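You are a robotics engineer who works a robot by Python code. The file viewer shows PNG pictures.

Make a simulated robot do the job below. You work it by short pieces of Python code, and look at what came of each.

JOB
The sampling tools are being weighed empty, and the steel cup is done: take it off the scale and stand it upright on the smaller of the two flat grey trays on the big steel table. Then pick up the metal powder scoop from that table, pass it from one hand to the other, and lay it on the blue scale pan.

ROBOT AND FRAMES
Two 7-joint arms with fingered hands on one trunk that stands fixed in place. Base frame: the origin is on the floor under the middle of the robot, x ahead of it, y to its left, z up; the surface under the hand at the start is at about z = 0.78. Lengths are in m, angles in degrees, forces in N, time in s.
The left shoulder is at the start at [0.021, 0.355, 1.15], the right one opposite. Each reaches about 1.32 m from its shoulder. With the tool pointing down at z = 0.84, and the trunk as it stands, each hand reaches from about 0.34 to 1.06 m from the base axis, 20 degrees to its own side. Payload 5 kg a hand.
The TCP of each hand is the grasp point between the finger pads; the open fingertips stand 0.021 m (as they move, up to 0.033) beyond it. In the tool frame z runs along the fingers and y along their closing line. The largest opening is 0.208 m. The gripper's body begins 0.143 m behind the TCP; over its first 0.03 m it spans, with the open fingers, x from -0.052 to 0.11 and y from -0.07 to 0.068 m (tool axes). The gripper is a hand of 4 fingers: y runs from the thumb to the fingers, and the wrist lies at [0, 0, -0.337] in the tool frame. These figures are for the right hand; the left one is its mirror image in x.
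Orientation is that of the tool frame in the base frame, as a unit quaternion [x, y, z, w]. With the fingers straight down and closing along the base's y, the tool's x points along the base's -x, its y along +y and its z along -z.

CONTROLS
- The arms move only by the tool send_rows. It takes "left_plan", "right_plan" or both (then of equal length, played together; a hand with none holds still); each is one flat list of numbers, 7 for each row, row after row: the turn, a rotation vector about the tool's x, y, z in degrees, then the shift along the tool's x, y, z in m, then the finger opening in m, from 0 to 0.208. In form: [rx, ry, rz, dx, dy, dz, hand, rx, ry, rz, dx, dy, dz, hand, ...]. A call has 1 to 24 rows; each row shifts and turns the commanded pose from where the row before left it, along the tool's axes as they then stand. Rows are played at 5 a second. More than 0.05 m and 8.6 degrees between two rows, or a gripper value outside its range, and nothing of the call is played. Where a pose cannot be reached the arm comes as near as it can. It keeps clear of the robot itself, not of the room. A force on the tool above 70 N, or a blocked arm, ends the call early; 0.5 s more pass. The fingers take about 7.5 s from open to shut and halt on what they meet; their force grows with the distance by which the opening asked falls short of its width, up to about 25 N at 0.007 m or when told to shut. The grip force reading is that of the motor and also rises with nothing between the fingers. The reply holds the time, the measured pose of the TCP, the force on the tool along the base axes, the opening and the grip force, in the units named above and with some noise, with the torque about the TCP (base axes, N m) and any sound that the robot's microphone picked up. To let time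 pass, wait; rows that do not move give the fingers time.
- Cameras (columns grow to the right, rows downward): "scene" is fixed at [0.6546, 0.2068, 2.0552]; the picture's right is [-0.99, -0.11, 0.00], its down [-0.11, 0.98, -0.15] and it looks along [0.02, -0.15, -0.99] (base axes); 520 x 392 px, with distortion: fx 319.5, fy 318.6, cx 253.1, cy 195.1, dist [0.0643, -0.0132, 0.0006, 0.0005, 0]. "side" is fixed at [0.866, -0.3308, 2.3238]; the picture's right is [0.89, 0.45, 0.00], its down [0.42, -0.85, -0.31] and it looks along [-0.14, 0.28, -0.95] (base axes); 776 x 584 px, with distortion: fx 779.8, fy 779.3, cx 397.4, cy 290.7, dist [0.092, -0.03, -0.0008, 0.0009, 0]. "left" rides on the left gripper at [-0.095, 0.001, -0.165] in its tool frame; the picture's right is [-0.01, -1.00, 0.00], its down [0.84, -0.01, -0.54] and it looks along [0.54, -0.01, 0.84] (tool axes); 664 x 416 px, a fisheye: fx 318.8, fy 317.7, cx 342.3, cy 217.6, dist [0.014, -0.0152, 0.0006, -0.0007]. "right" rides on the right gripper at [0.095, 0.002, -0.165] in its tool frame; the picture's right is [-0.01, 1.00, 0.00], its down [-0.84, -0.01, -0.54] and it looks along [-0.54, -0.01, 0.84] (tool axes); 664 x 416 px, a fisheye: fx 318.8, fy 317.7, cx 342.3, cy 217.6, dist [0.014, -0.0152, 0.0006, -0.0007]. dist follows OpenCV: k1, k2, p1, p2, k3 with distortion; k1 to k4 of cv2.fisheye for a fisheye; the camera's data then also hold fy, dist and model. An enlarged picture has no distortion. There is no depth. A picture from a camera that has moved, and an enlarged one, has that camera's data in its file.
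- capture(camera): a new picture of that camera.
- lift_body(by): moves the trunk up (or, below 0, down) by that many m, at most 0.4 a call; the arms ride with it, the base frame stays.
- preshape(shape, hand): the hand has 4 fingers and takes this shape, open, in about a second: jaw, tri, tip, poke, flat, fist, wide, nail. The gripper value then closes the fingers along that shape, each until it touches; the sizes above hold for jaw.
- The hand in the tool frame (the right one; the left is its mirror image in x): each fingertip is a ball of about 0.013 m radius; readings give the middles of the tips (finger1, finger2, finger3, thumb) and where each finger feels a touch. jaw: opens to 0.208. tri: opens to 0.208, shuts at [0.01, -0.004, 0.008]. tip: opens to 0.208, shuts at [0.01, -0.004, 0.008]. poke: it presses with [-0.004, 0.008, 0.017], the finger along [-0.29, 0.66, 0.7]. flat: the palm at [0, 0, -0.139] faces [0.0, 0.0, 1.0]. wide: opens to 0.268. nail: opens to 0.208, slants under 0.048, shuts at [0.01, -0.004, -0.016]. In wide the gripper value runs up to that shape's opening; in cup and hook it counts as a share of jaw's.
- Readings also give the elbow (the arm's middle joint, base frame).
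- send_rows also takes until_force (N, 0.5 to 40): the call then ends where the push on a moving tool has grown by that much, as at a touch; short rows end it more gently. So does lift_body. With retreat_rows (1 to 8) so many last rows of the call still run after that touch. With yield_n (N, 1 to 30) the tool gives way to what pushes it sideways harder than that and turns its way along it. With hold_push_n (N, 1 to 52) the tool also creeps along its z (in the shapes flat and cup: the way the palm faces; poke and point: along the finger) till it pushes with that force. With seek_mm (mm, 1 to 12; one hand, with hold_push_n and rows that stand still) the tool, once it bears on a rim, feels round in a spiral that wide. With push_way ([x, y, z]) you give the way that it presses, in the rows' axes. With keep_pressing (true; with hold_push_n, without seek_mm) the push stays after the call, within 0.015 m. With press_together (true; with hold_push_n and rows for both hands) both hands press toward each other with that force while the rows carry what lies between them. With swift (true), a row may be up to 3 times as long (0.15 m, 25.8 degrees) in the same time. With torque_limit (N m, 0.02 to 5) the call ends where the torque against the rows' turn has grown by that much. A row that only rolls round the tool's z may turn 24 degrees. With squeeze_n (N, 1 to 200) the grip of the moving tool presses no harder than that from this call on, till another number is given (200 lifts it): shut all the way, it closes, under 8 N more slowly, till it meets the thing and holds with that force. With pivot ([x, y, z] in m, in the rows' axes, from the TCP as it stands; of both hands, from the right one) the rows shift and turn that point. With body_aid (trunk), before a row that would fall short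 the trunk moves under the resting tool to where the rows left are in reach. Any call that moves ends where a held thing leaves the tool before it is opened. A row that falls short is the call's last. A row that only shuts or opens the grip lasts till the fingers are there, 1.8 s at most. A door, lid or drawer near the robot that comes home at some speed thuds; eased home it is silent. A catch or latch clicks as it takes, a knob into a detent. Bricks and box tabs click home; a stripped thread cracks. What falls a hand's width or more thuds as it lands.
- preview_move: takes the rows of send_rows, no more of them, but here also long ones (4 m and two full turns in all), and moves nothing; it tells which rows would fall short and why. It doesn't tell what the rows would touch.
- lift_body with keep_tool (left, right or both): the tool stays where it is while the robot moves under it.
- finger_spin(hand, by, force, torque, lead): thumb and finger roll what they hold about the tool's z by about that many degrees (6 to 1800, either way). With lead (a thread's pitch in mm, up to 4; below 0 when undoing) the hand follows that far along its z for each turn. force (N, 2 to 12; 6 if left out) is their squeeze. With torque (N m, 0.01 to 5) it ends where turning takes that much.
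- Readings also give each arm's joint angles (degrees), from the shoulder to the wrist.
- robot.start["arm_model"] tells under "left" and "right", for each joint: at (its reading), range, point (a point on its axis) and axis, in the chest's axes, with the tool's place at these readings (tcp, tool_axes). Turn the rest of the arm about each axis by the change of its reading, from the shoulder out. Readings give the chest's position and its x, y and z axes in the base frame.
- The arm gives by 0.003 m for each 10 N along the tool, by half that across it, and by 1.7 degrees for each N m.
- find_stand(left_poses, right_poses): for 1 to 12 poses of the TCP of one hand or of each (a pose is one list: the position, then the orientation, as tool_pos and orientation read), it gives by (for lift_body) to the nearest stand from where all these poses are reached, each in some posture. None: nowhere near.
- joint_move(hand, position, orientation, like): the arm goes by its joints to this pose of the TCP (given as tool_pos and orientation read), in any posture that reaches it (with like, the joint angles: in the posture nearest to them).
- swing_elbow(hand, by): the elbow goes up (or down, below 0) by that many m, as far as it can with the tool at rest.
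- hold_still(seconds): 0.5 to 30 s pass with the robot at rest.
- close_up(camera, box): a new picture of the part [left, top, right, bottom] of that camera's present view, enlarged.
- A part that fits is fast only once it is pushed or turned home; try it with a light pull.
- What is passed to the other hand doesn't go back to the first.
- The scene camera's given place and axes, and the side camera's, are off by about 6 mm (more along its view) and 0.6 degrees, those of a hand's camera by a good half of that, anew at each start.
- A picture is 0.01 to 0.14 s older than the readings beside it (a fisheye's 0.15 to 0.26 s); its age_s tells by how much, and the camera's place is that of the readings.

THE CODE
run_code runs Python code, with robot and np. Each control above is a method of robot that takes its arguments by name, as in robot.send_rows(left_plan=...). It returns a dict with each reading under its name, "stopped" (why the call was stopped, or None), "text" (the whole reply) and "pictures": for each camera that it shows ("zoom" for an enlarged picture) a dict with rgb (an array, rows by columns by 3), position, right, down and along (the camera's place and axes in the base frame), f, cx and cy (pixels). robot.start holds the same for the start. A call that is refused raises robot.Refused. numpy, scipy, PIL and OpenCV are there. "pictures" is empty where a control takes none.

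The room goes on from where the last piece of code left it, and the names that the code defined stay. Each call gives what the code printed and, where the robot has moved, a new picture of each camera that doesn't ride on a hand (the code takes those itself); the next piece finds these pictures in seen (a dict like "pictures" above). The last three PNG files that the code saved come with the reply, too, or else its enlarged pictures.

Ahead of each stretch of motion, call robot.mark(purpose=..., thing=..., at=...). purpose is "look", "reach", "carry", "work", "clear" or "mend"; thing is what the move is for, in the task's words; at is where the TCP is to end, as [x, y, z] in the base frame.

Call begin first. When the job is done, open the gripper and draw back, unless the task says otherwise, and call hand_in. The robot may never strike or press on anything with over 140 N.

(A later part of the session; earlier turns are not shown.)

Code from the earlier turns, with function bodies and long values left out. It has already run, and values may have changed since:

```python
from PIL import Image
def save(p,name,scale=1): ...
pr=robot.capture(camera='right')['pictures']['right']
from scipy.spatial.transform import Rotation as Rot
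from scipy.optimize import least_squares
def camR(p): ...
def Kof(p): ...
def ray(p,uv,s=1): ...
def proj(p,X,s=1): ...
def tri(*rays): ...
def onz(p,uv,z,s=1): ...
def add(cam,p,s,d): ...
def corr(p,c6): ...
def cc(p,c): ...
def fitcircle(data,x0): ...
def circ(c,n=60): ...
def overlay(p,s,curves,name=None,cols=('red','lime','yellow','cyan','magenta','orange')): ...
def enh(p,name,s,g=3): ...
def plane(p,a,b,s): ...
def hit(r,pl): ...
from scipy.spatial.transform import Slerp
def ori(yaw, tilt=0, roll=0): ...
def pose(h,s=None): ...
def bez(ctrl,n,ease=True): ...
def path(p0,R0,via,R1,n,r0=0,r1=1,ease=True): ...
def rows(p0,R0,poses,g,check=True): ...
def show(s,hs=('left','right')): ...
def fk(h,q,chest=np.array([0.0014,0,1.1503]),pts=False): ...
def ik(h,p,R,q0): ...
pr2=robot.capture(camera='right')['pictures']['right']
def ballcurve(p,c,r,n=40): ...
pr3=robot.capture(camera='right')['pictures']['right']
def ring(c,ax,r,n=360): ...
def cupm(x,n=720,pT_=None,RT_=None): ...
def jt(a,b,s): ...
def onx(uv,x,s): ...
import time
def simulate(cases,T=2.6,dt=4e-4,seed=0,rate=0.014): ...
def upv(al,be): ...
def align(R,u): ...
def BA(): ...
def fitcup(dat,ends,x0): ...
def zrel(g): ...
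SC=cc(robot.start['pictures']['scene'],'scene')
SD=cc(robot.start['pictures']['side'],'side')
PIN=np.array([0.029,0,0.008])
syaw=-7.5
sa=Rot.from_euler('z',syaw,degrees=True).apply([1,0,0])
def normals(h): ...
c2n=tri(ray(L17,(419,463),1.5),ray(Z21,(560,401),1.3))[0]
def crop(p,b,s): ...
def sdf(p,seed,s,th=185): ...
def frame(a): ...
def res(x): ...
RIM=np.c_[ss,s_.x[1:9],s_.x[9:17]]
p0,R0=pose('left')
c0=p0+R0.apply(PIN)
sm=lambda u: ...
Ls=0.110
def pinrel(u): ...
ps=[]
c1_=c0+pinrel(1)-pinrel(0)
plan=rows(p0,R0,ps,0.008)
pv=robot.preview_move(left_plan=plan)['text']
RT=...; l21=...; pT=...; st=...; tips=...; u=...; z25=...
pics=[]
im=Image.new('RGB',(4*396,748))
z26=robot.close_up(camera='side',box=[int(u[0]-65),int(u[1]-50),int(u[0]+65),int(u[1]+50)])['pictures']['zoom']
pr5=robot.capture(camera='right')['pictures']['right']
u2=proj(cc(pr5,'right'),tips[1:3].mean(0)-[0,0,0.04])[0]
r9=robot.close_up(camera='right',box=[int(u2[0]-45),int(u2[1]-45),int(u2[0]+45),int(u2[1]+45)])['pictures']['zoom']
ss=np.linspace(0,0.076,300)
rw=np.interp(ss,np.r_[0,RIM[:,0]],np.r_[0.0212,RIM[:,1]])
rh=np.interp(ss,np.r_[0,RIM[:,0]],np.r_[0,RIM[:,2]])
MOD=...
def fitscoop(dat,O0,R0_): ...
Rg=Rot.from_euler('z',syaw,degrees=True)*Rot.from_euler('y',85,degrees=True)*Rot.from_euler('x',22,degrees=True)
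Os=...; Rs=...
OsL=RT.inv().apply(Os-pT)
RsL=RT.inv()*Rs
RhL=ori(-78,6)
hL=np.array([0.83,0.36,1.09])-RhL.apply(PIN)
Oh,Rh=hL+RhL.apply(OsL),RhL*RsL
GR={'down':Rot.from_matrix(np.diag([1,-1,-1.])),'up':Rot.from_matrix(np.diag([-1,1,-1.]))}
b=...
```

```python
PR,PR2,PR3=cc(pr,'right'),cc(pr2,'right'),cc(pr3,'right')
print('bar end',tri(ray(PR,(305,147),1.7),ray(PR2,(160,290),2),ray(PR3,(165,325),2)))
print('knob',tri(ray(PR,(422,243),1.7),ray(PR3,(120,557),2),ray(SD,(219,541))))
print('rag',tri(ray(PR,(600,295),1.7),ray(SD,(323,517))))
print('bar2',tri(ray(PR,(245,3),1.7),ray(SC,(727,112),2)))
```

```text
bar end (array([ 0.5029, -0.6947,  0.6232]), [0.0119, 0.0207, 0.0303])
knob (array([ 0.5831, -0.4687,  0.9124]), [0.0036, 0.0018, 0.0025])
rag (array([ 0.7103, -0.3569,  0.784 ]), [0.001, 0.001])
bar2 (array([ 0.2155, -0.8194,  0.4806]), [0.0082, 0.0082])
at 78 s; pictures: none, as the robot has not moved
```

```python
RhL=ori(-78,6);hL=np.array([0.83,0.375,1.10])-RhL.apply(PIN)
Oh,Rh=hL+RhL.apply(OsL),RhL*RsL; G=GR['down']
RhR=Rh*G;hR=Oh+Rh.apply([0.035,0,0.005]);zt=RhR.apply([0,0,1])
Rpre=RhR*Rot.from_euler('y',16,degrees=True); ppre=hR-zt*0.10-[0,0,0.012]
print(Rpre.apply([0,0,1]),ppre)
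pl0,Rl0=pose('left');pr0,Rr0=pose('right');n=22
psL=path(pl0,Rl0,[pl0+[-0.01,-0.02,0.07],hL],RhL,n);psR=path(pr0,Rr0,[ppre],Rpre,n)
psL.append(psL[-1]);psR.append(psR[-1])
lp,rp=rows(pl0,Rl0,psL,0.008),rows(pr0,Rr0,psR,np.linspace(0.09,0.072,n+1))
pv=robot.preview_move(left_plan=lp,right_plan=rp)['text'];print(pv)
if 'every row' in pv:
    robot.mark(purpose='carry',thing='metal powder scoop',at=[float(v) for v in hL])
    st=robot.send_rows(left_plan=lp,right_plan=rp); show(st); normals('left')
    pT,RT=pose('left');Oh,Rh=pT+RT.apply(OsL),RT*RsL
    def sc_pts(O,R): return O+R.apply(np.vstack([MOD['r1'][::15],MOD['r2'][::15],MOD['back'][::20],MOD['ball']]))
    r10=robot.close_up(camera='right',box=[250,90,440,320])['pictures']['zoom'];overlay(cc(r10,'right'),1.6,[sc_pts(Oh,Rh)],'o1.png')
    l22=robot.close_up(camera='left',box=[220,60,460,300])['pictures']['zoom'];overlay(cc(l22,'left'),1.5,[sc_pts(Oh,Rh)],'o2.png')
```

```text
[ 0.1424  0.8615 -0.4873] [0.8122 0.2584 1.0528]
every row is in reach
left fingertips at the last pose, as now bent (base frame): [[0.852, 0.32, 1.107], [0.85, 0.379, 1.098], [0.812, 0.371, 1.099], [0.829, 0.315, 1.107]]
right fingertips at the last pose, as now bent (base frame): [[0.756, 0.259, 1.021], [0.756, 0.287, 1.071], [0.87, 0.272, 1.078], [0.869, 0.243, 1.026]]
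t 85.1 stopped None
left {'tool_pos': [0.837, 0.3491, 1.1079], 'orientation': [0.626, 0.778, -0.033, 0.037], 'force': [-0.6, -0.6, -1.8], 'moment': [-0.05, 0.0, -0.01], 'grip_width': 0.0161, 'finger_force': 10.3, 'shape': 'jaw', 'fingertips': [[-0.0286, 0.0082, 0.004], [0.0288, 0.0204, 0.0083], [0.0284, -0.0185, 0.0071], [-0.029, -0.014, 0.0047]], 'touch': [None, [0.0328, 0.0096, 0.0068], [0.0314, -0.0094, 0.0056], None], 'joint angles': [107.3, 33.3, -85.0, 66.1, -78.1, 104.8, -131.7], 'elbow': [0.4497, 0.604, 1.289]}
right {'tool_pos': [0.8104, 0.2589, 1.0542], 'orientation': [-0.579, 0.64, 0.313, 0.397], 'force': [-0.2, 0.2, -0.3], 'moment': [-0.03, 0.0, -0.02], 'grip_width': 0.0717, 'finger_force': 0.1, 'shape': 'jaw', 'fingertips': [[0.0293, 0.0488, 0.0089], [-0.0289, 0.0493, 0.0081], [-0.0284, -0.0495, 0.0088], [0.0288, -0.0488, 0.0093]], 'joint angles': [82.9, 11.4, -70.8, 77.4, 99.1, -47.9, -116.3], 'elbow': [0.5259, -0.4221, 1.1015]}
chest position [0.0001, -0.0004, 1.1525]
None
(array([0.0328, 0.0096, 0.0068]), 'from tip, base axes', array([-0.0114,  0.0017,  0.0012]))
(array([ 0.0314, -0.0094,  0.0056]), 'from tip, base axes', array([0.0082, 0.005 , 0.0012]))
None
at 86 s; pictures: scene, side, o1.png, o2.png
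```

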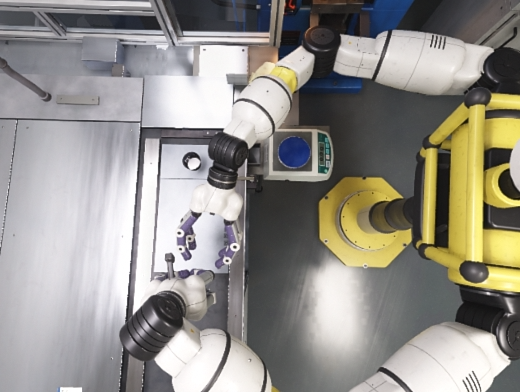

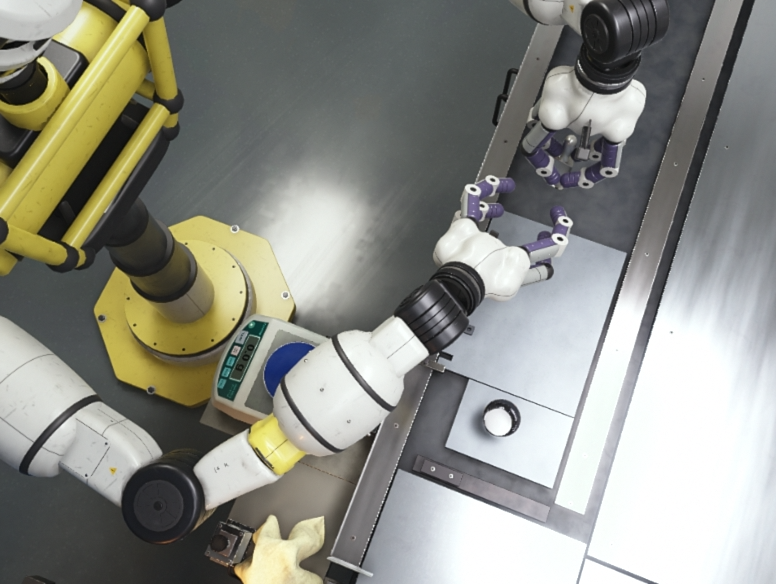

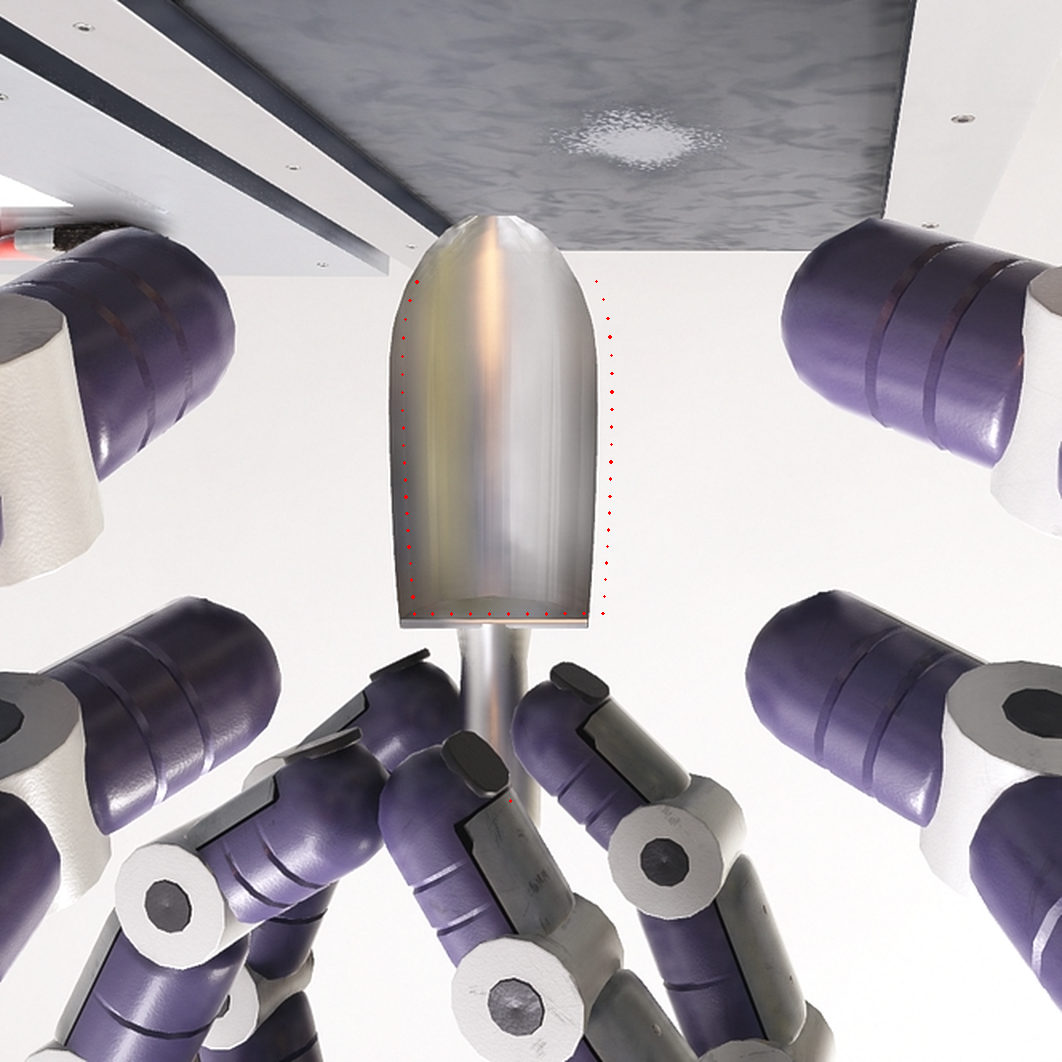

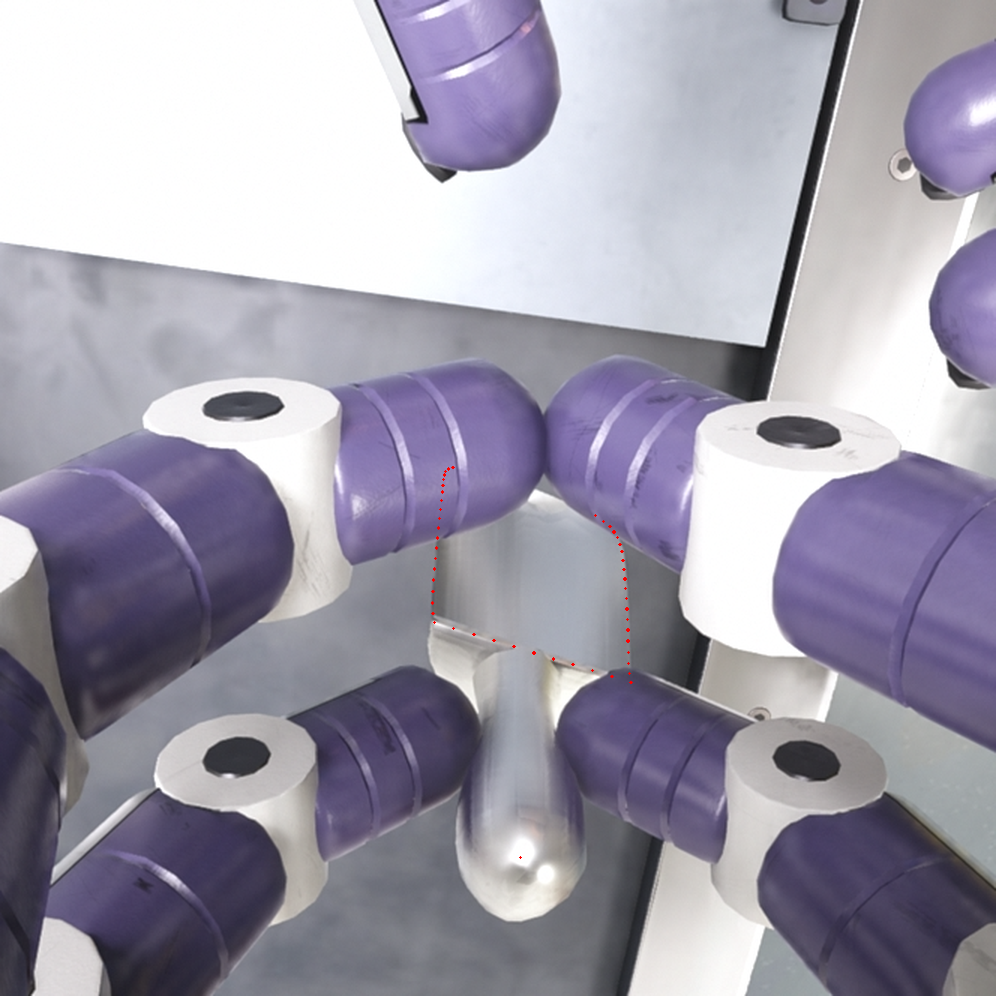

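```python
datL=(cc(l22,'left'),1.5,{'c2':(432,619),'ball':(521,857),'back':[(500,640),(604,671)],'r1':[(624,550),(628,620)],'r2':[(436,560)]},0.6)
datR=(cc(r10,'right'),1.6,{'c2':(400,628),'c1':(588,628),'r2':[(394,540),(390,440),(390,350)],'r1':[(594,540),(598,440),(597,350)]},1)
Os,Rs=fitscoop([datL,datR],Oh,Rh)
print('shift',Os-Oh,np.degrees((Rh.inv()*Rs).as_rotvec()))
Rs2=Slerp([0,1],Rot.concatenate([Rh,Rs]))(0.5)
RhR=Rs2*G;hR=Os+Rs.apply([0.035,0,0.005]);zt=RhR.apply([0,0,1]);print(hR,zt)
pr0,Rr0=pose('right')
ps=path(pr0,Rr0,[hR-zt*0.05+RhR.apply([0.008,0,0]),hR],RhR,11,r1=0.75);ps.append(ps[-1])
rp=rows(pr0,Rr0,ps,[0.072]*8+[0.068,0.064,0.064,0.064])
pv=robot.preview_move(right_plan=rp)['text'];print(pv)
if 'every row' in pv:
    robot.mark(purpose='reach',thing='metal powder scoop',at=[float(v) for v in hR])
    st=robot.send_rows(right_plan=rp); show(st); normals('left')
    pR_,RR_=pose('right');tipsR=pR_+RR_.apply(st['right_fingertips']);print('tips in scoop frame',Rs.inv().apply(tipsR-Os))
    r11=robot.close_up(camera='right',box=[240,90,450,320])['pictures']['zoom'];q_=cc(r11,'right');overlay(q_,1.6,[sc_pts(Os,Rs),np.vstack([ballcurve(q_,t,0.0125) for t in tipsR])],'o1.png')
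    l23=robot.close_up(camera='left',box=[220,60,460,300])['pictures']['zoom'];q_=cc(l23,'left');overlay(q_,1.5,[sc_pts(Os,Rs),np.vstack([ballcurve(q_,t,0.0125) for t in tipsR])],'o2.png')
```

```text
O [0.8291 0.3665 1.0752] axes [[ 0.0257 -0.2403 -0.9704]
 [ 0.9941 -0.0962  0.0501]
 [-0.1054 -0.9659  0.2364]] res mm [-0.9 -0.2 -0.8 -0.1 -0.3 -0.5  0.5  0.4  1.3  0.5  0.2  1.   0.2 -0.1  0.2  0.2 -0.8 -0.2 -0. ]
shift [ 0.0021 -0.0029  0.0033] [-1.6754 -0.5977  0.4608]
[0.8295 0.3533 1.0424] [ 0.1198  0.9656 -0.2306]
every row is in reach
right fingertips at the last pose, as now bent (base frame): [[0.784, 0.36, 1.009], [0.783, 0.373, 1.066], [0.88, 0.363, 1.07], [0.881, 0.349, 1.014]]
t 90.9 stopped None
left {'tool_pos': [0.8382, 0.3484, 1.1084], 'orientation': [0.626, 0.778, -0.033, 0.037], 'force': [-0.9, -0.3, -1.0], 'moment': [-0.01, -0.02, 0.03], 'grip_width': 0.0161, 'finger_force': 10.4, 'shape': 'jaw', 'fingertips': [[-0.0286, 0.0082, 0.004], [0.0288, 0.0204, 0.0083], [0.0284, -0.0185, 0.0071], [-0.029, -0.014, 0.0047]], 'touch': [None, [0.0337, 0.0099, 0.0078], [0.0326, -0.0091, 0.0067], None], 'joint angles': [107.5, 33.1, -85.0, 65.8, -78.1, 105.0, -131.8], 'elbow': [0.4457, 0.603, 1.2848]}
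right {'tool_pos': [0.8326, 0.3521, 1.0408], 'orientation': [-0.533, 0.577, 0.397, 0.474], 'force': [-0.2, -0.4, 0.3], 'moment': [-0.01, 0.01, -0.03], 'grip_width': 0.0637, 'finger_force': 0.0, 'shape': 'jaw', 'fingertips': [[0.0286, 0.0439, 0.008], [-0.0299, 0.0446, 0.0076], [-0.0286, -0.0442, 0.0081], [0.0289, -0.045, 0.0091]], 'joint angles': [72.4, 1.8, -63.0, 66.7, 105.1, -38.9, -135.0], 'elbow': [0.5143, -0.3372, 1.0109]}
chest position [-0.0001, 0.001, 1.1494]
None
(array([0.0337, 0.0099, 0.0078]), 'from tip, base axes', array([-0.0113,  0.0026,  0.0001]))
(array([ 0.0326, -0.0091,  0.0067]), 'from tip, base axes', array([ 0.0083,  0.0061, -0.0001]))
None
tips in scoop frame [[ 0.0652 -0.0408 -0.0034]
 [ 0.0067 -0.0411 -0.003 ]
 [ 0.0087  0.0477 -0.0019]
 [ 0.0662  0.0481 -0.0029]]
at 92 s; pictures: scene, side, o1.png, o2.png
```

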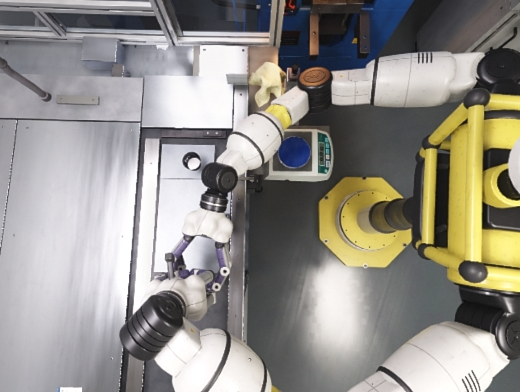

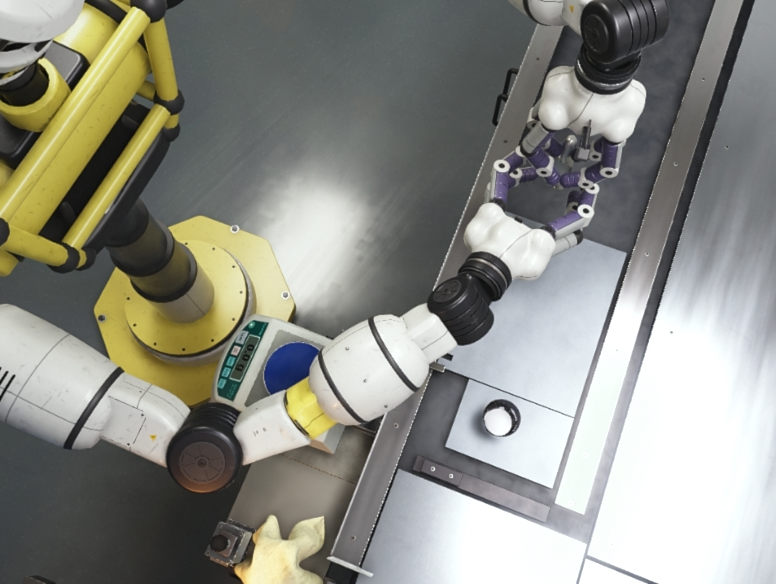

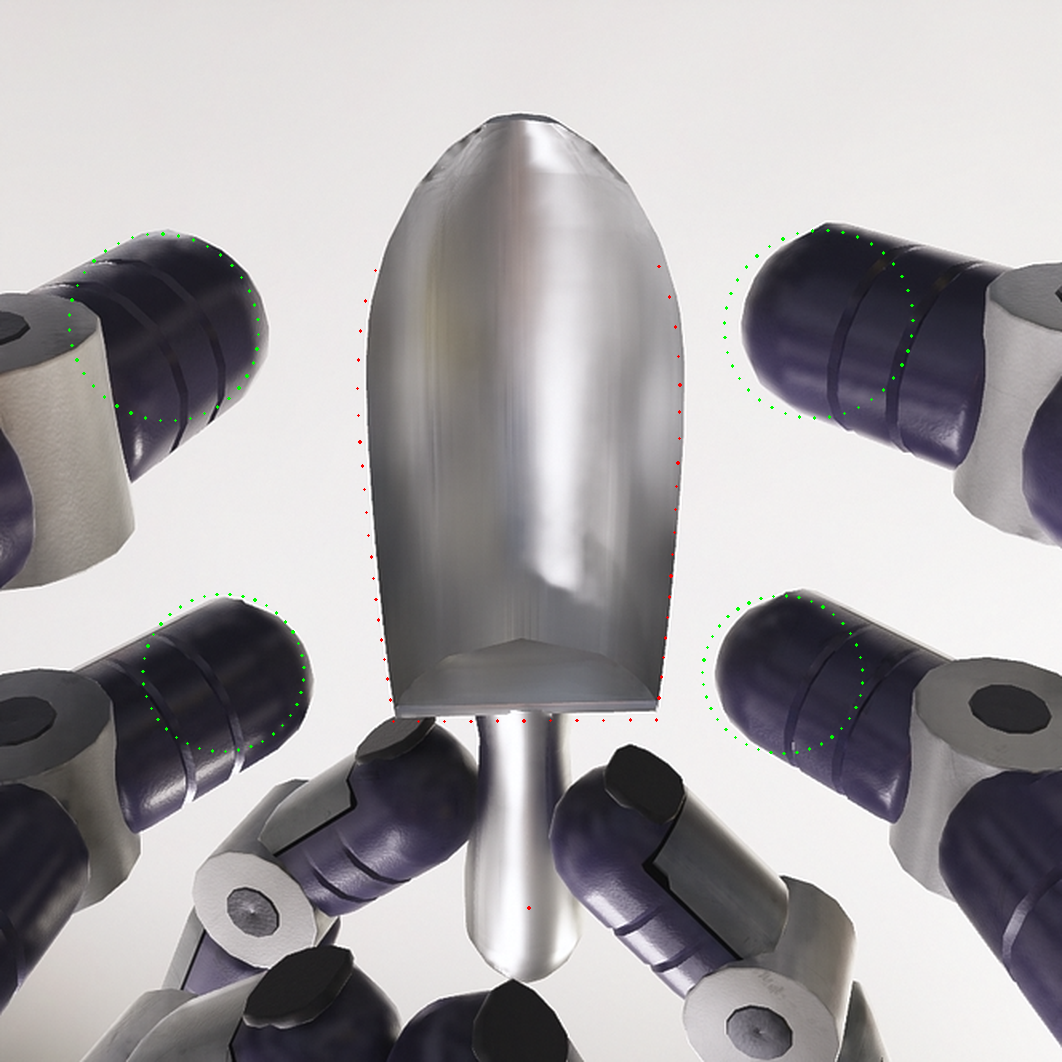

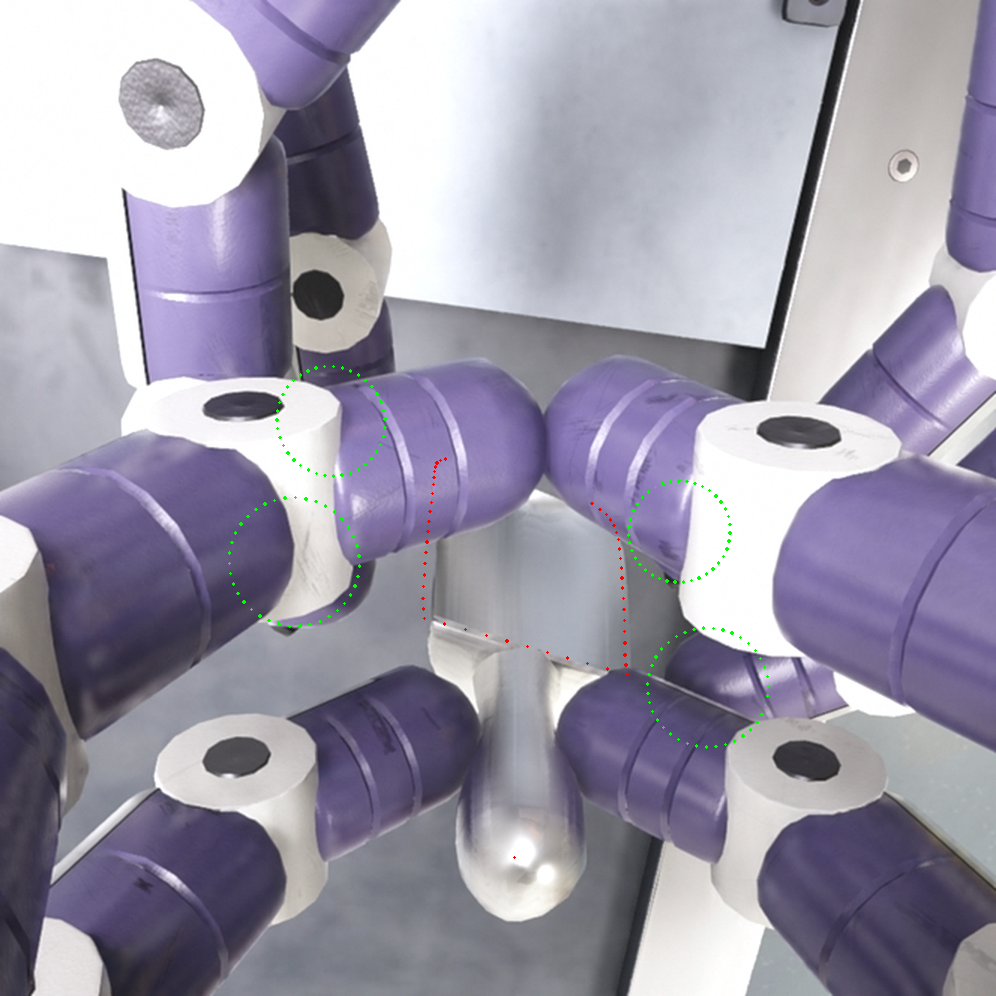

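```python
st=robot.send_rows(right_plan=[0,0,0,-0.0007,0.0016,0,0.060, 0,0,0,-0.0004,0.0007,0,0.056, 0,0,0,0,0,0,0.036, 0,0,0,0,0,0,0.036],squeeze_n=14); show(st); normals('left')
for t,c in zip(st['right_fingertips'],st.get('right_touch') or [None]*4): print(None if c is None else np.subtract(c,t))
r12=robot.close_up(camera='right',box=[240,90,450,320])['pictures']['zoom'];save(r12,'o1.png',1.6)
l24=robot.close_up(camera='left',box=[220,60,460,300])['pictures']['zoom'];save(l24,'o2.png',1.5)
```

```text
t 95.9 stopped None
left {'tool_pos': [0.8382, 0.3481, 1.1085], 'orientation': [0.626, 0.778, -0.032, 0.037], 'force': [2.0, -1.3, -1.0], 'mean force': [-0.06, -2.16, -0.91], 'moment': [-0.01, -0.03, 0.02], 'grip_width': 0.016, 'finger_force': 10.0, 'shape': 'jaw', 'fingertips': [[-0.0286, 0.0082, 0.004], [0.0289, 0.0184, 0.008], [0.0284, -0.0191, 0.0082], [-0.029, -0.014, 0.0047]], 'touch': [None, [0.0322, 0.0094, 0.007], [0.0319, -0.009, 0.0063], None], 'joint angles': [107.5, 33.1, -85.0, 66.0, -78.1, 104.9, -131.6], 'elbow': [0.4443, 0.6045, 1.2871]}
right {'tool_pos': [0.8291, 0.3534, 1.0407], 'orientation': [-0.535, 0.577, 0.397, 0.472], 'force': [-0.5, 2.1, -0.2], 'mean force': [-0.04, 2.15, -0.11], 'moment': [-0.18, 0.03, -0.02], 'grip_width': 0.0361, 'finger_force': 5.1, 'shape': 'jaw', 'fingertips': [[0.0285, 0.0231, 0.0052], [-0.0292, 0.0295, 0.0076], [-0.0284, -0.0325, 0.0087], [0.0302, -0.0225, 0.0045]], 'touch': [[0.026, 0.0207, 0.0191], [-0.0292, 0.0201, 0.0085], [-0.0285, -0.0235, 0.0083], [0.0259, -0.0246, 0.0167]], 'joint angles': [72.7, 1.9, -63.5, 67.1, 104.9, -38.6, -134.3], 'elbow': [0.5157, -0.3364, 1.0134]}
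chest position [-0.0001, 0.0001, 1.1503]
None
(array([0.0322, 0.0094, 0.007 ]), 'from tip, base axes', array([-0.0095,  0.0014,  0.0007]))
(array([ 0.0319, -0.009 ,  0.0063]), 'from tip, base axes', array([0.0091, 0.0057, 0.0015]))
None
[-0.0025 -0.0024  0.0139]
[ 0.     -0.0094  0.0009]
[-0.0001  0.009  -0.0004]
[-0.0043 -0.0021  0.0122]
at 97 s; pictures: scene, side, o1.png, o2.png
```

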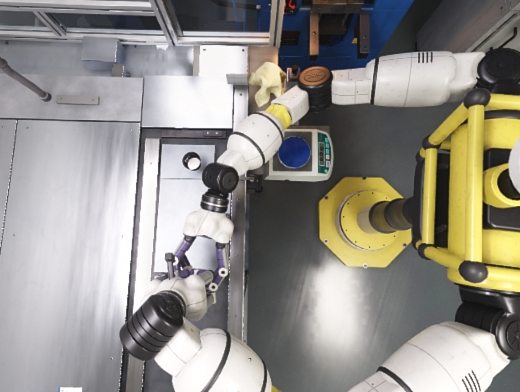

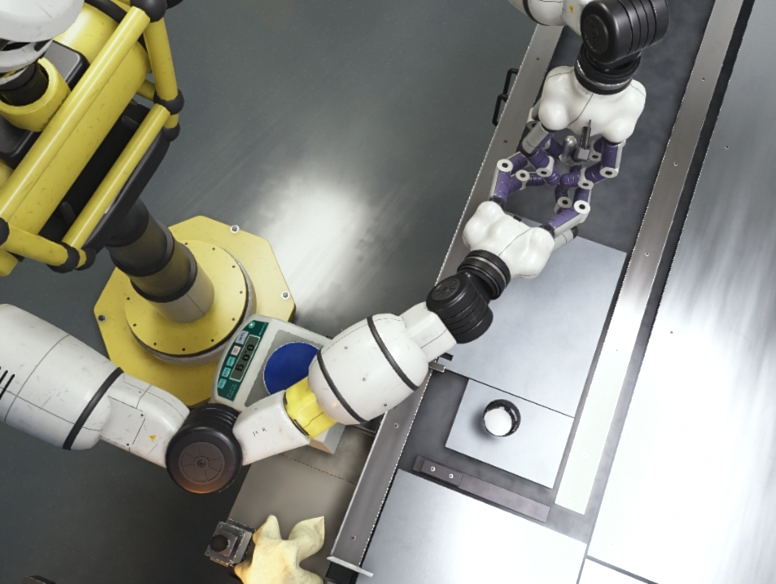

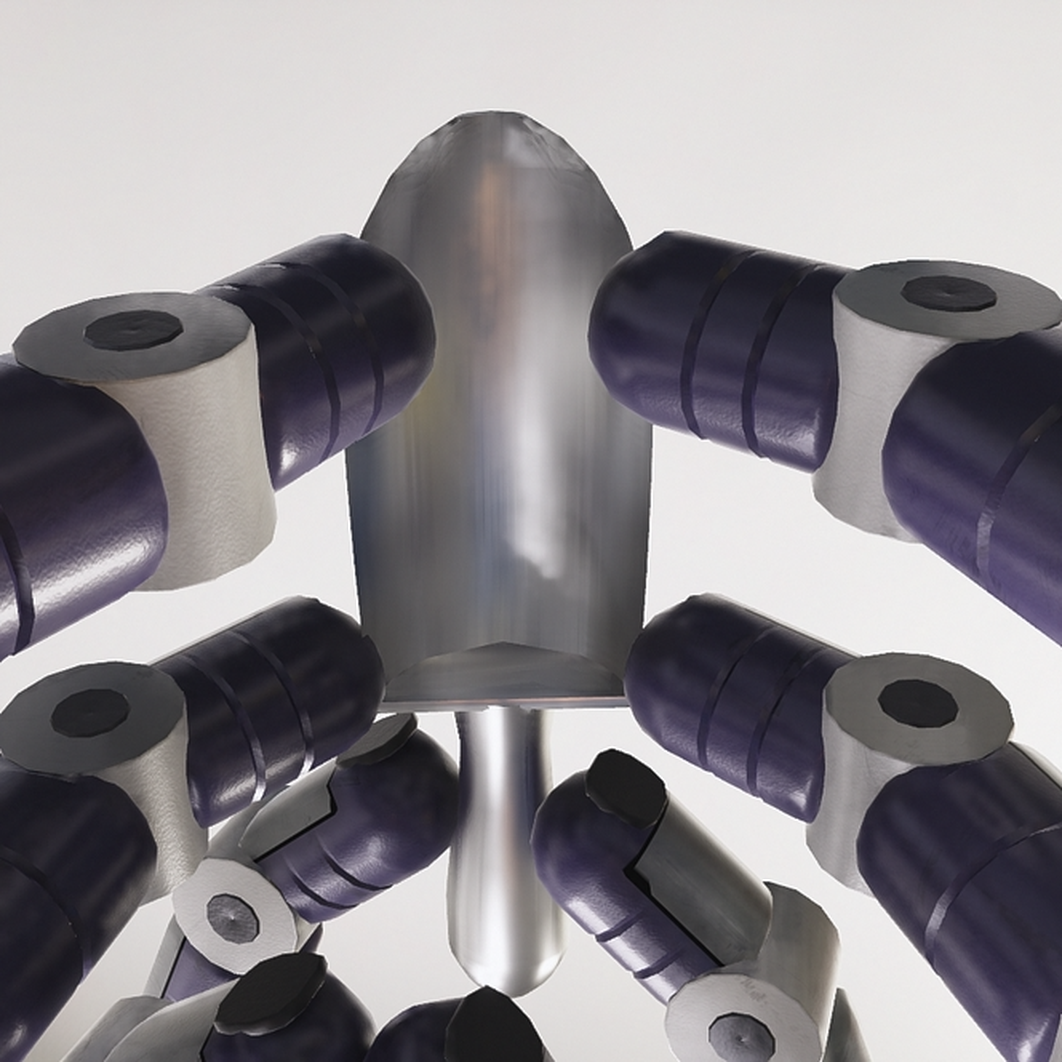

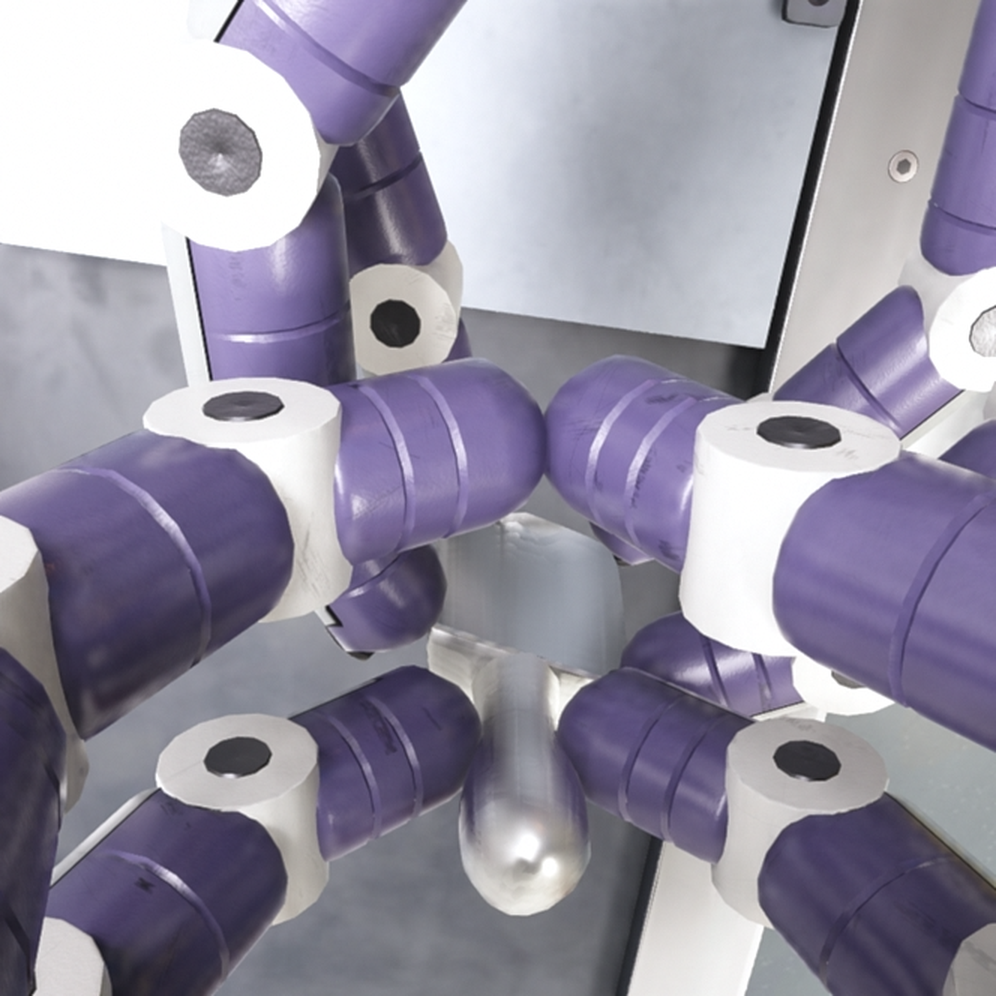

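```python
pR2,RR2=pose('right');pT2,RT2=pose('left')
def rel(O,R,p,Rr): 
    o=Rr.inv().apply(O-p);r=Rr.inv()*R
    print('  in right tool: O',o,'rot vs ideal',np.degrees((r*G).as_rotvec()),'rim rear',o+r.apply([0.006,0,-0.0013]),'rim front',o+r.apply([0.064,0,-0.0042]));return o,r
print('before closing')
dR=(cc(r11,'right'),1.6,{'c2':(394,717),'c1':(657,714),'r2':[(381,620),(371,500),(367,400),(371,320),(385,260)],'r1':[(667,620),(679,500),(685,390),(680,310),(666,250)]},1)
dL=(cc(l23,'left'),1.5,{'c2':(432,619),'ball':(521,857),'back':[(500,640),(604,671)],'r1':[(624,550),(628,620)],'r2':[(436,560)]},0.6)
Oa,Ra=fitscoop([dR],Os,Rs);rel(Oa,Ra,pR_,RR_)
Oa,Ra=fitscoop([dR,dL],Os,Rs);rel(Oa,Ra,pR_,RR_)
print('now')
dR=(cc(r12,'right'),1.6,{'back':[(400,711),(600,708)],'r2':[(360,630),(352,540),(346,460),(361,236)],'r1':[(643,620),(649,520),(651,430),(633,246)]},1)
dL=(cc(l24,'left'),1.5,{'c2':(431,627),'ball':(525,850),'back':[(500,648),(598,675)],'r1':[(621,590),(624,645)],'r2':[(437,548)]},0.6)
Ob,Rb=fitscoop([dR,dL],Os,Rs);ob,rb_=rel(Ob,Rb,pR2,RR2)
print('touch in scoop frame',rb_.inv().apply(np.array(st['right_touch'])-ob))
print('pivoted',np.degrees((Ra.inv()*Rb).as_rotvec()))
u=proj(SD,Ob)[0];z27=robot.close_up(camera='side',box=[int(u[0]-65),int(u[1]-40),int(u[0]+65),int(u[1]+60)])['pictures']['zoom'];overlay(cc(z27,'side'),1.4,[sc_pts(Ob,Rb)],'o1.png')
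```

```text
before closing
O [0.8291 0.3662 1.0741] axes [[ 0.0103 -0.1845 -0.9828]
 [ 0.9898 -0.1375  0.0362]
 [-0.1418 -0.9732  0.1812]] res mm [-0.3 -0.  -0.1 -0.  -0.1 -0.2 -0.1  0.2  0.  -0.1 -0.  -0.1 -0.2  0.3]
  in right tool: O [-0.0358  0.0035  0.0053] rot vs ideal [ 1.0813 -3.1027  0.8759] rim rear [-0.0299  0.0036  0.007 ] rim front [0.0279 0.0044 0.013 ]
O [0.8286 0.3669 1.0745] axes [[ 0.0174 -0.2266 -0.9738]
 [ 0.9924 -0.115   0.0445]
 [-0.1221 -0.9672  0.2229]] res mm [ 0.4  0.   0.5  0.1 -0.5 -0.2  0.2  0.3 -0.  -0.6 -0.3 -0.2 -0.1  0.6 -0.6 -0.2 -0.8 -0.3 -0.1 -0.2  0.5  0.3  0.9]
  in right tool: O [-0.0363  0.0041  0.0059] rot vs ideal [-0.0924 -0.7117  0.134 ] rim rear [-0.0303  0.0041  0.0073] rim front [0.0276 0.0042 0.0109]
now
O [0.8297 0.3664 1.0738] axes [[ 0.0538 -0.1762 -0.9829]
 [ 0.993  -0.094   0.0712]
 [-0.105  -0.9799  0.1699]] res mm [ 0.5  0.2 -0.9 -0.1  0.4  0.6 -1.2 -0.9 -0.8 -0.1 -1.2 -0.3 -0.4  0.2 -0.3 -0.5  1.2  0.8  2.1]
  in right tool: O [-0.0353 -0.0007  0.0047] rot vs ideal [-0.7151 -4.0888 -1.5735] rim rear [-0.0294 -0.0008  0.0065] rim front [ 0.0283 -0.0023  0.0135]
touch in scoop frame [[ 0.0615 -0.0229 -0.0103]
 [ 0.0057 -0.0209 -0.0036]
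 [ 0.0076  0.0227 -0.0028]
 [ 0.0625  0.0224 -0.0073]]
pivoted [-0.8725  3.1543  1.7361]
at 99 s; pictures: o1.png
```

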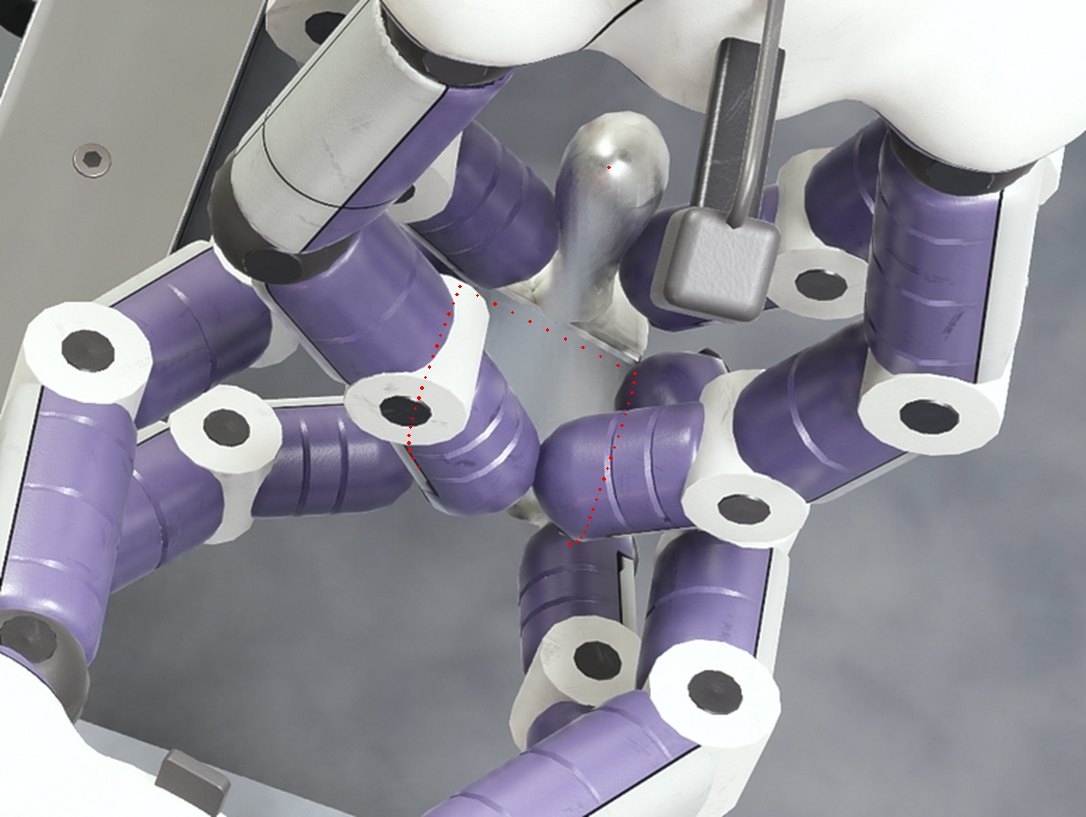

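```python
robot.mark(purpose='mend',thing='metal powder scoop',at=[float(v) for v in pR2+RR2.apply([0,0,0.006])])
st=robot.send_rows(right_plan=[0,0,0,0,0,0,0.064]); print(st['right_grip_width'],st['left_finger_force'],st.get('left_touch'))
st=robot.swing_elbow(hand='right',by=0.13); show(st); normals('left')
pR_,RR_=pose('right');tipsR=pR_+RR_.apply(st['right_fingertips'])
r13=robot.close_up(camera='right',box=[240,90,450,320])['pictures']['zoom'];save(r13,'o1.png',1.6)
l25=robot.close_up(camera='left',box=[220,60,460,300])['pictures']['zoom'];save(l25,'o2.png',1.5)
```

```text
0.0626 9.5 [None, [0.0331, 0.0104, 0.0069], [0.0323, -0.0087, 0.0058], None]
t 101.8 stopped None
left {'tool_pos': [0.8384, 0.3486, 1.1079], 'orientation': [0.626, 0.778, -0.033, 0.037], 'force': [0.6, 0.0, -0.7], 'moment': [-0.04, 0.04, -0.02], 'grip_width': 0.016, 'finger_force': 9.9, 'shape': 'jaw', 'fingertips': [[-0.0286, 0.0082, 0.004], [0.0289, 0.0184, 0.008], [0.0284, -0.0191, 0.0082], [-0.029, -0.014, 0.0047]], 'touch': [None, [0.0335, 0.0103, 0.0076], [0.0337, -0.0093, 0.0059], None], 'joint angles': [107.3, 33.3, -85.0, 66.1, -78.1, 104.8, -131.7], 'elbow': [0.4465, 0.6036, 1.2851]}
right {'tool_pos': [0.8284, 0.3526, 1.0425], 'orientation': [-0.534, 0.573, 0.401, 0.475], 'force': [-0.6, 0.1, 0.0], 'moment': [0.03, -0.01, 0.01], 'grip_width': 0.0629, 'finger_force': 0.0, 'shape': 'jaw', 'fingertips': [[0.0296, 0.0442, 0.0085], [-0.0293, 0.0453, 0.0082], [-0.0291, -0.045, 0.0088], [0.0294, -0.0437, 0.0097]], 'joint angles': [88.4, 5.6, -91.1, 66.9, 150.1, -24.3, -157.0], 'elbow': [0.5277, -0.3701, 1.1344]}
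chest position [0.0009, 0.0003, 1.1521]
None
(array([0.0335, 0.0103, 0.0076]), 'from tip, base axes', array([-0.0089,  0.0028, -0.    ]))
(array([ 0.0337, -0.0093,  0.0059]), 'from tip, base axes', array([0.0084, 0.0075, 0.0017]))
None
at 103 s; pictures: scene, side, o1.png, o2.png
```

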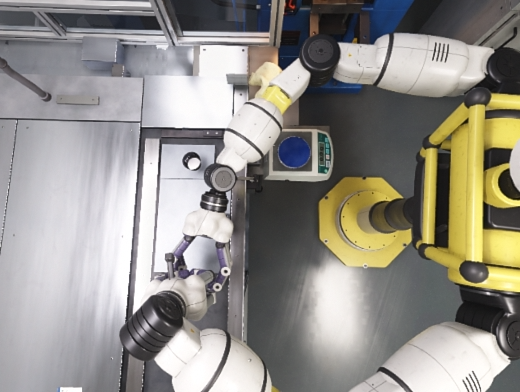

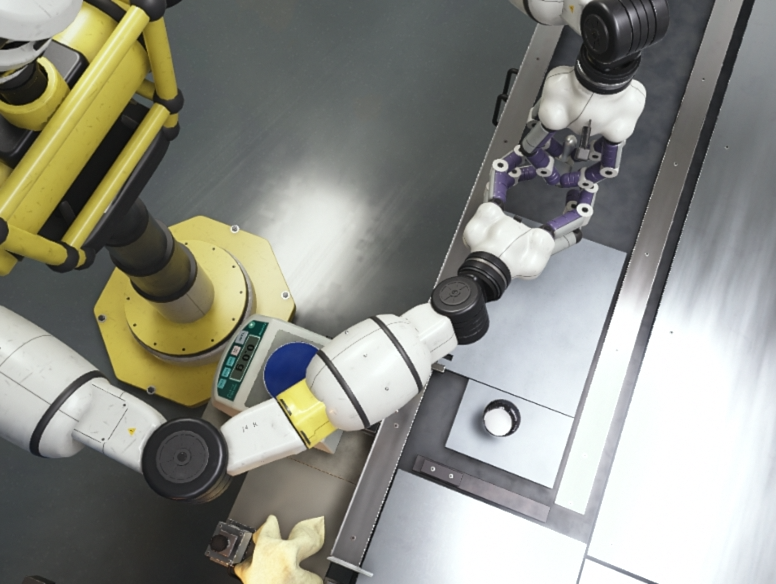

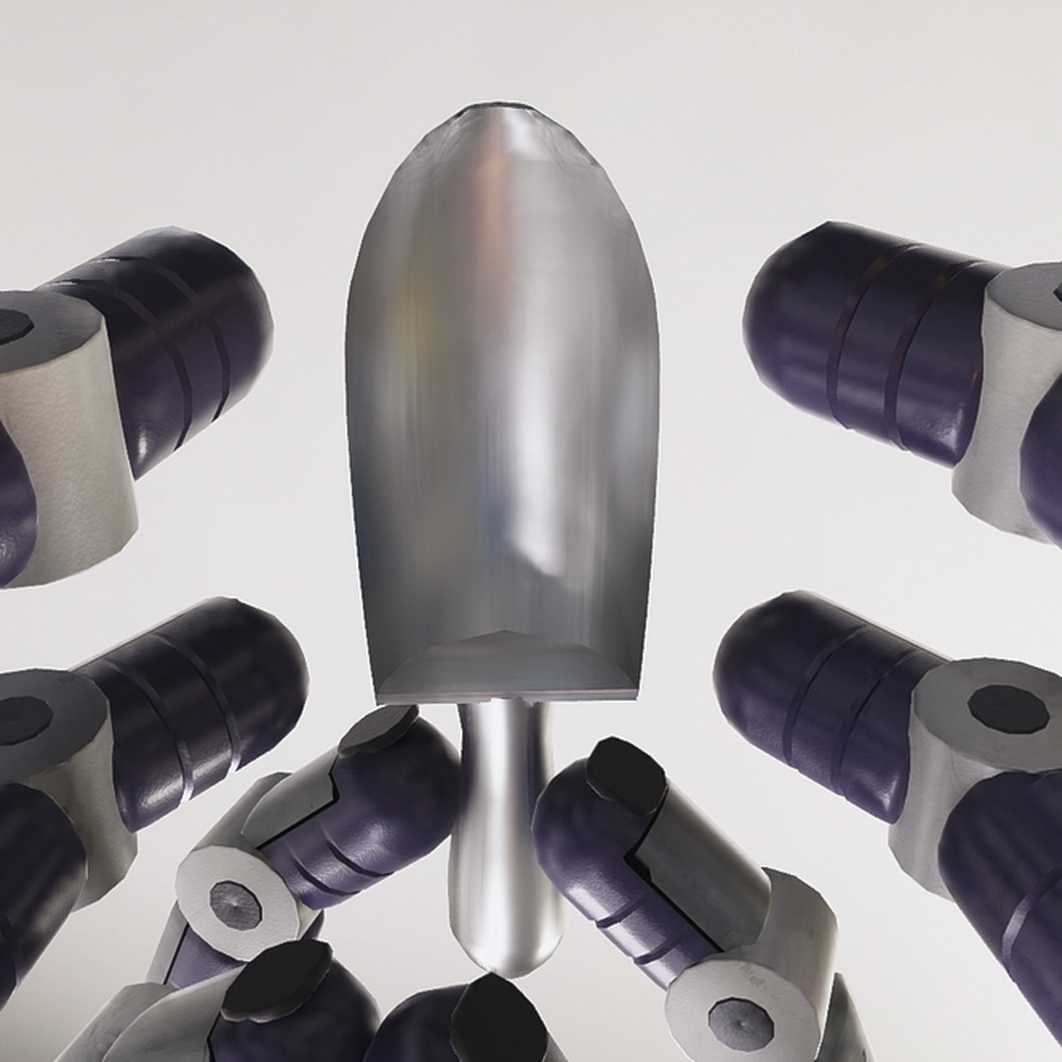

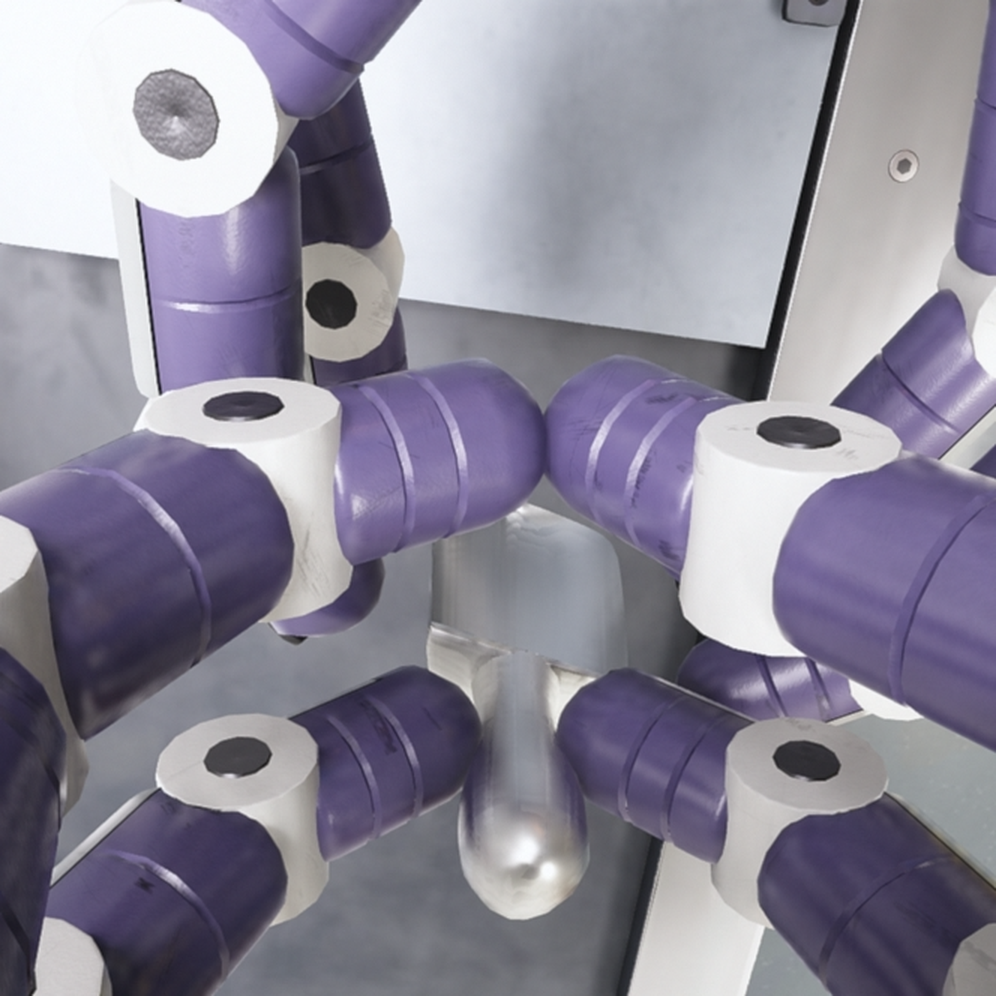

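```python
dR=(cc(r13,'right'),1.6,{'c2':(376,703),'c1':(638,701),'r2':[(365,620),(353,500),(346,400),(348,310),(361,245)],'r1':[(647,620),(656,500),(660,390),(655,300),(640,240)]},1)
dL=(cc(l25,'left'),1.5,{'c2':(429,624),'ball':(524,855),'back':[(500,645),(598,673)],'r1':[(621,580),(626,645)],'r2':[(433,550)]},0.6)
Oa,Ra=fitscoop([dR],Ob,Rb);oa,ra=rel(Oa,Ra,pR_,RR_)
Oc,Rc2=fitscoop([dR,dL],Ob,Rb);rel(Oc,Rc2,pR_,RR_)
```

```text
O [0.83   0.3675 1.0741] axes [[ 0.0281 -0.149  -0.9884]
 [ 0.9935 -0.1052  0.0441]
 [-0.1106 -0.9832  0.1451]] res mm [-0.1  0.   0.1  0.  -0.1 -0.  -0.   0.2 -0.1  0.1  0.1  0.1 -0.2  0. ]
  in right tool: O [-0.0341 -0.0014  0.0074] rot vs ideal [-0.1987 -4.7957  0.1764] rim rear [-0.0282 -0.0014  0.0092] rim front [ 0.0293 -0.0012  0.017 ]
O [0.8293 0.3666 1.0739] axes [[ 0.0343 -0.1815 -0.9828]
 [ 0.9946 -0.0906  0.0515]
 [-0.0984 -0.9792  0.1774]] res mm [ 0.4  0.3  0.8  0.3 -0.3  0.   0.2  0.5  0.1 -0.5 -0.4 -0.3 -0.4 -0.1 -0.7  0.  -0.6 -0.3  0.  -0.2  0.7  0.6  1.2]
  in right tool: O [-0.0338 -0.0009  0.0065] rot vs ideal [-0.9386 -2.9589 -0.4112] rim rear [-0.0279 -0.0009  0.0081] rim front [ 0.0299 -0.0013  0.014 ]
at 103 s; pictures: none, as the robot has not moved
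```

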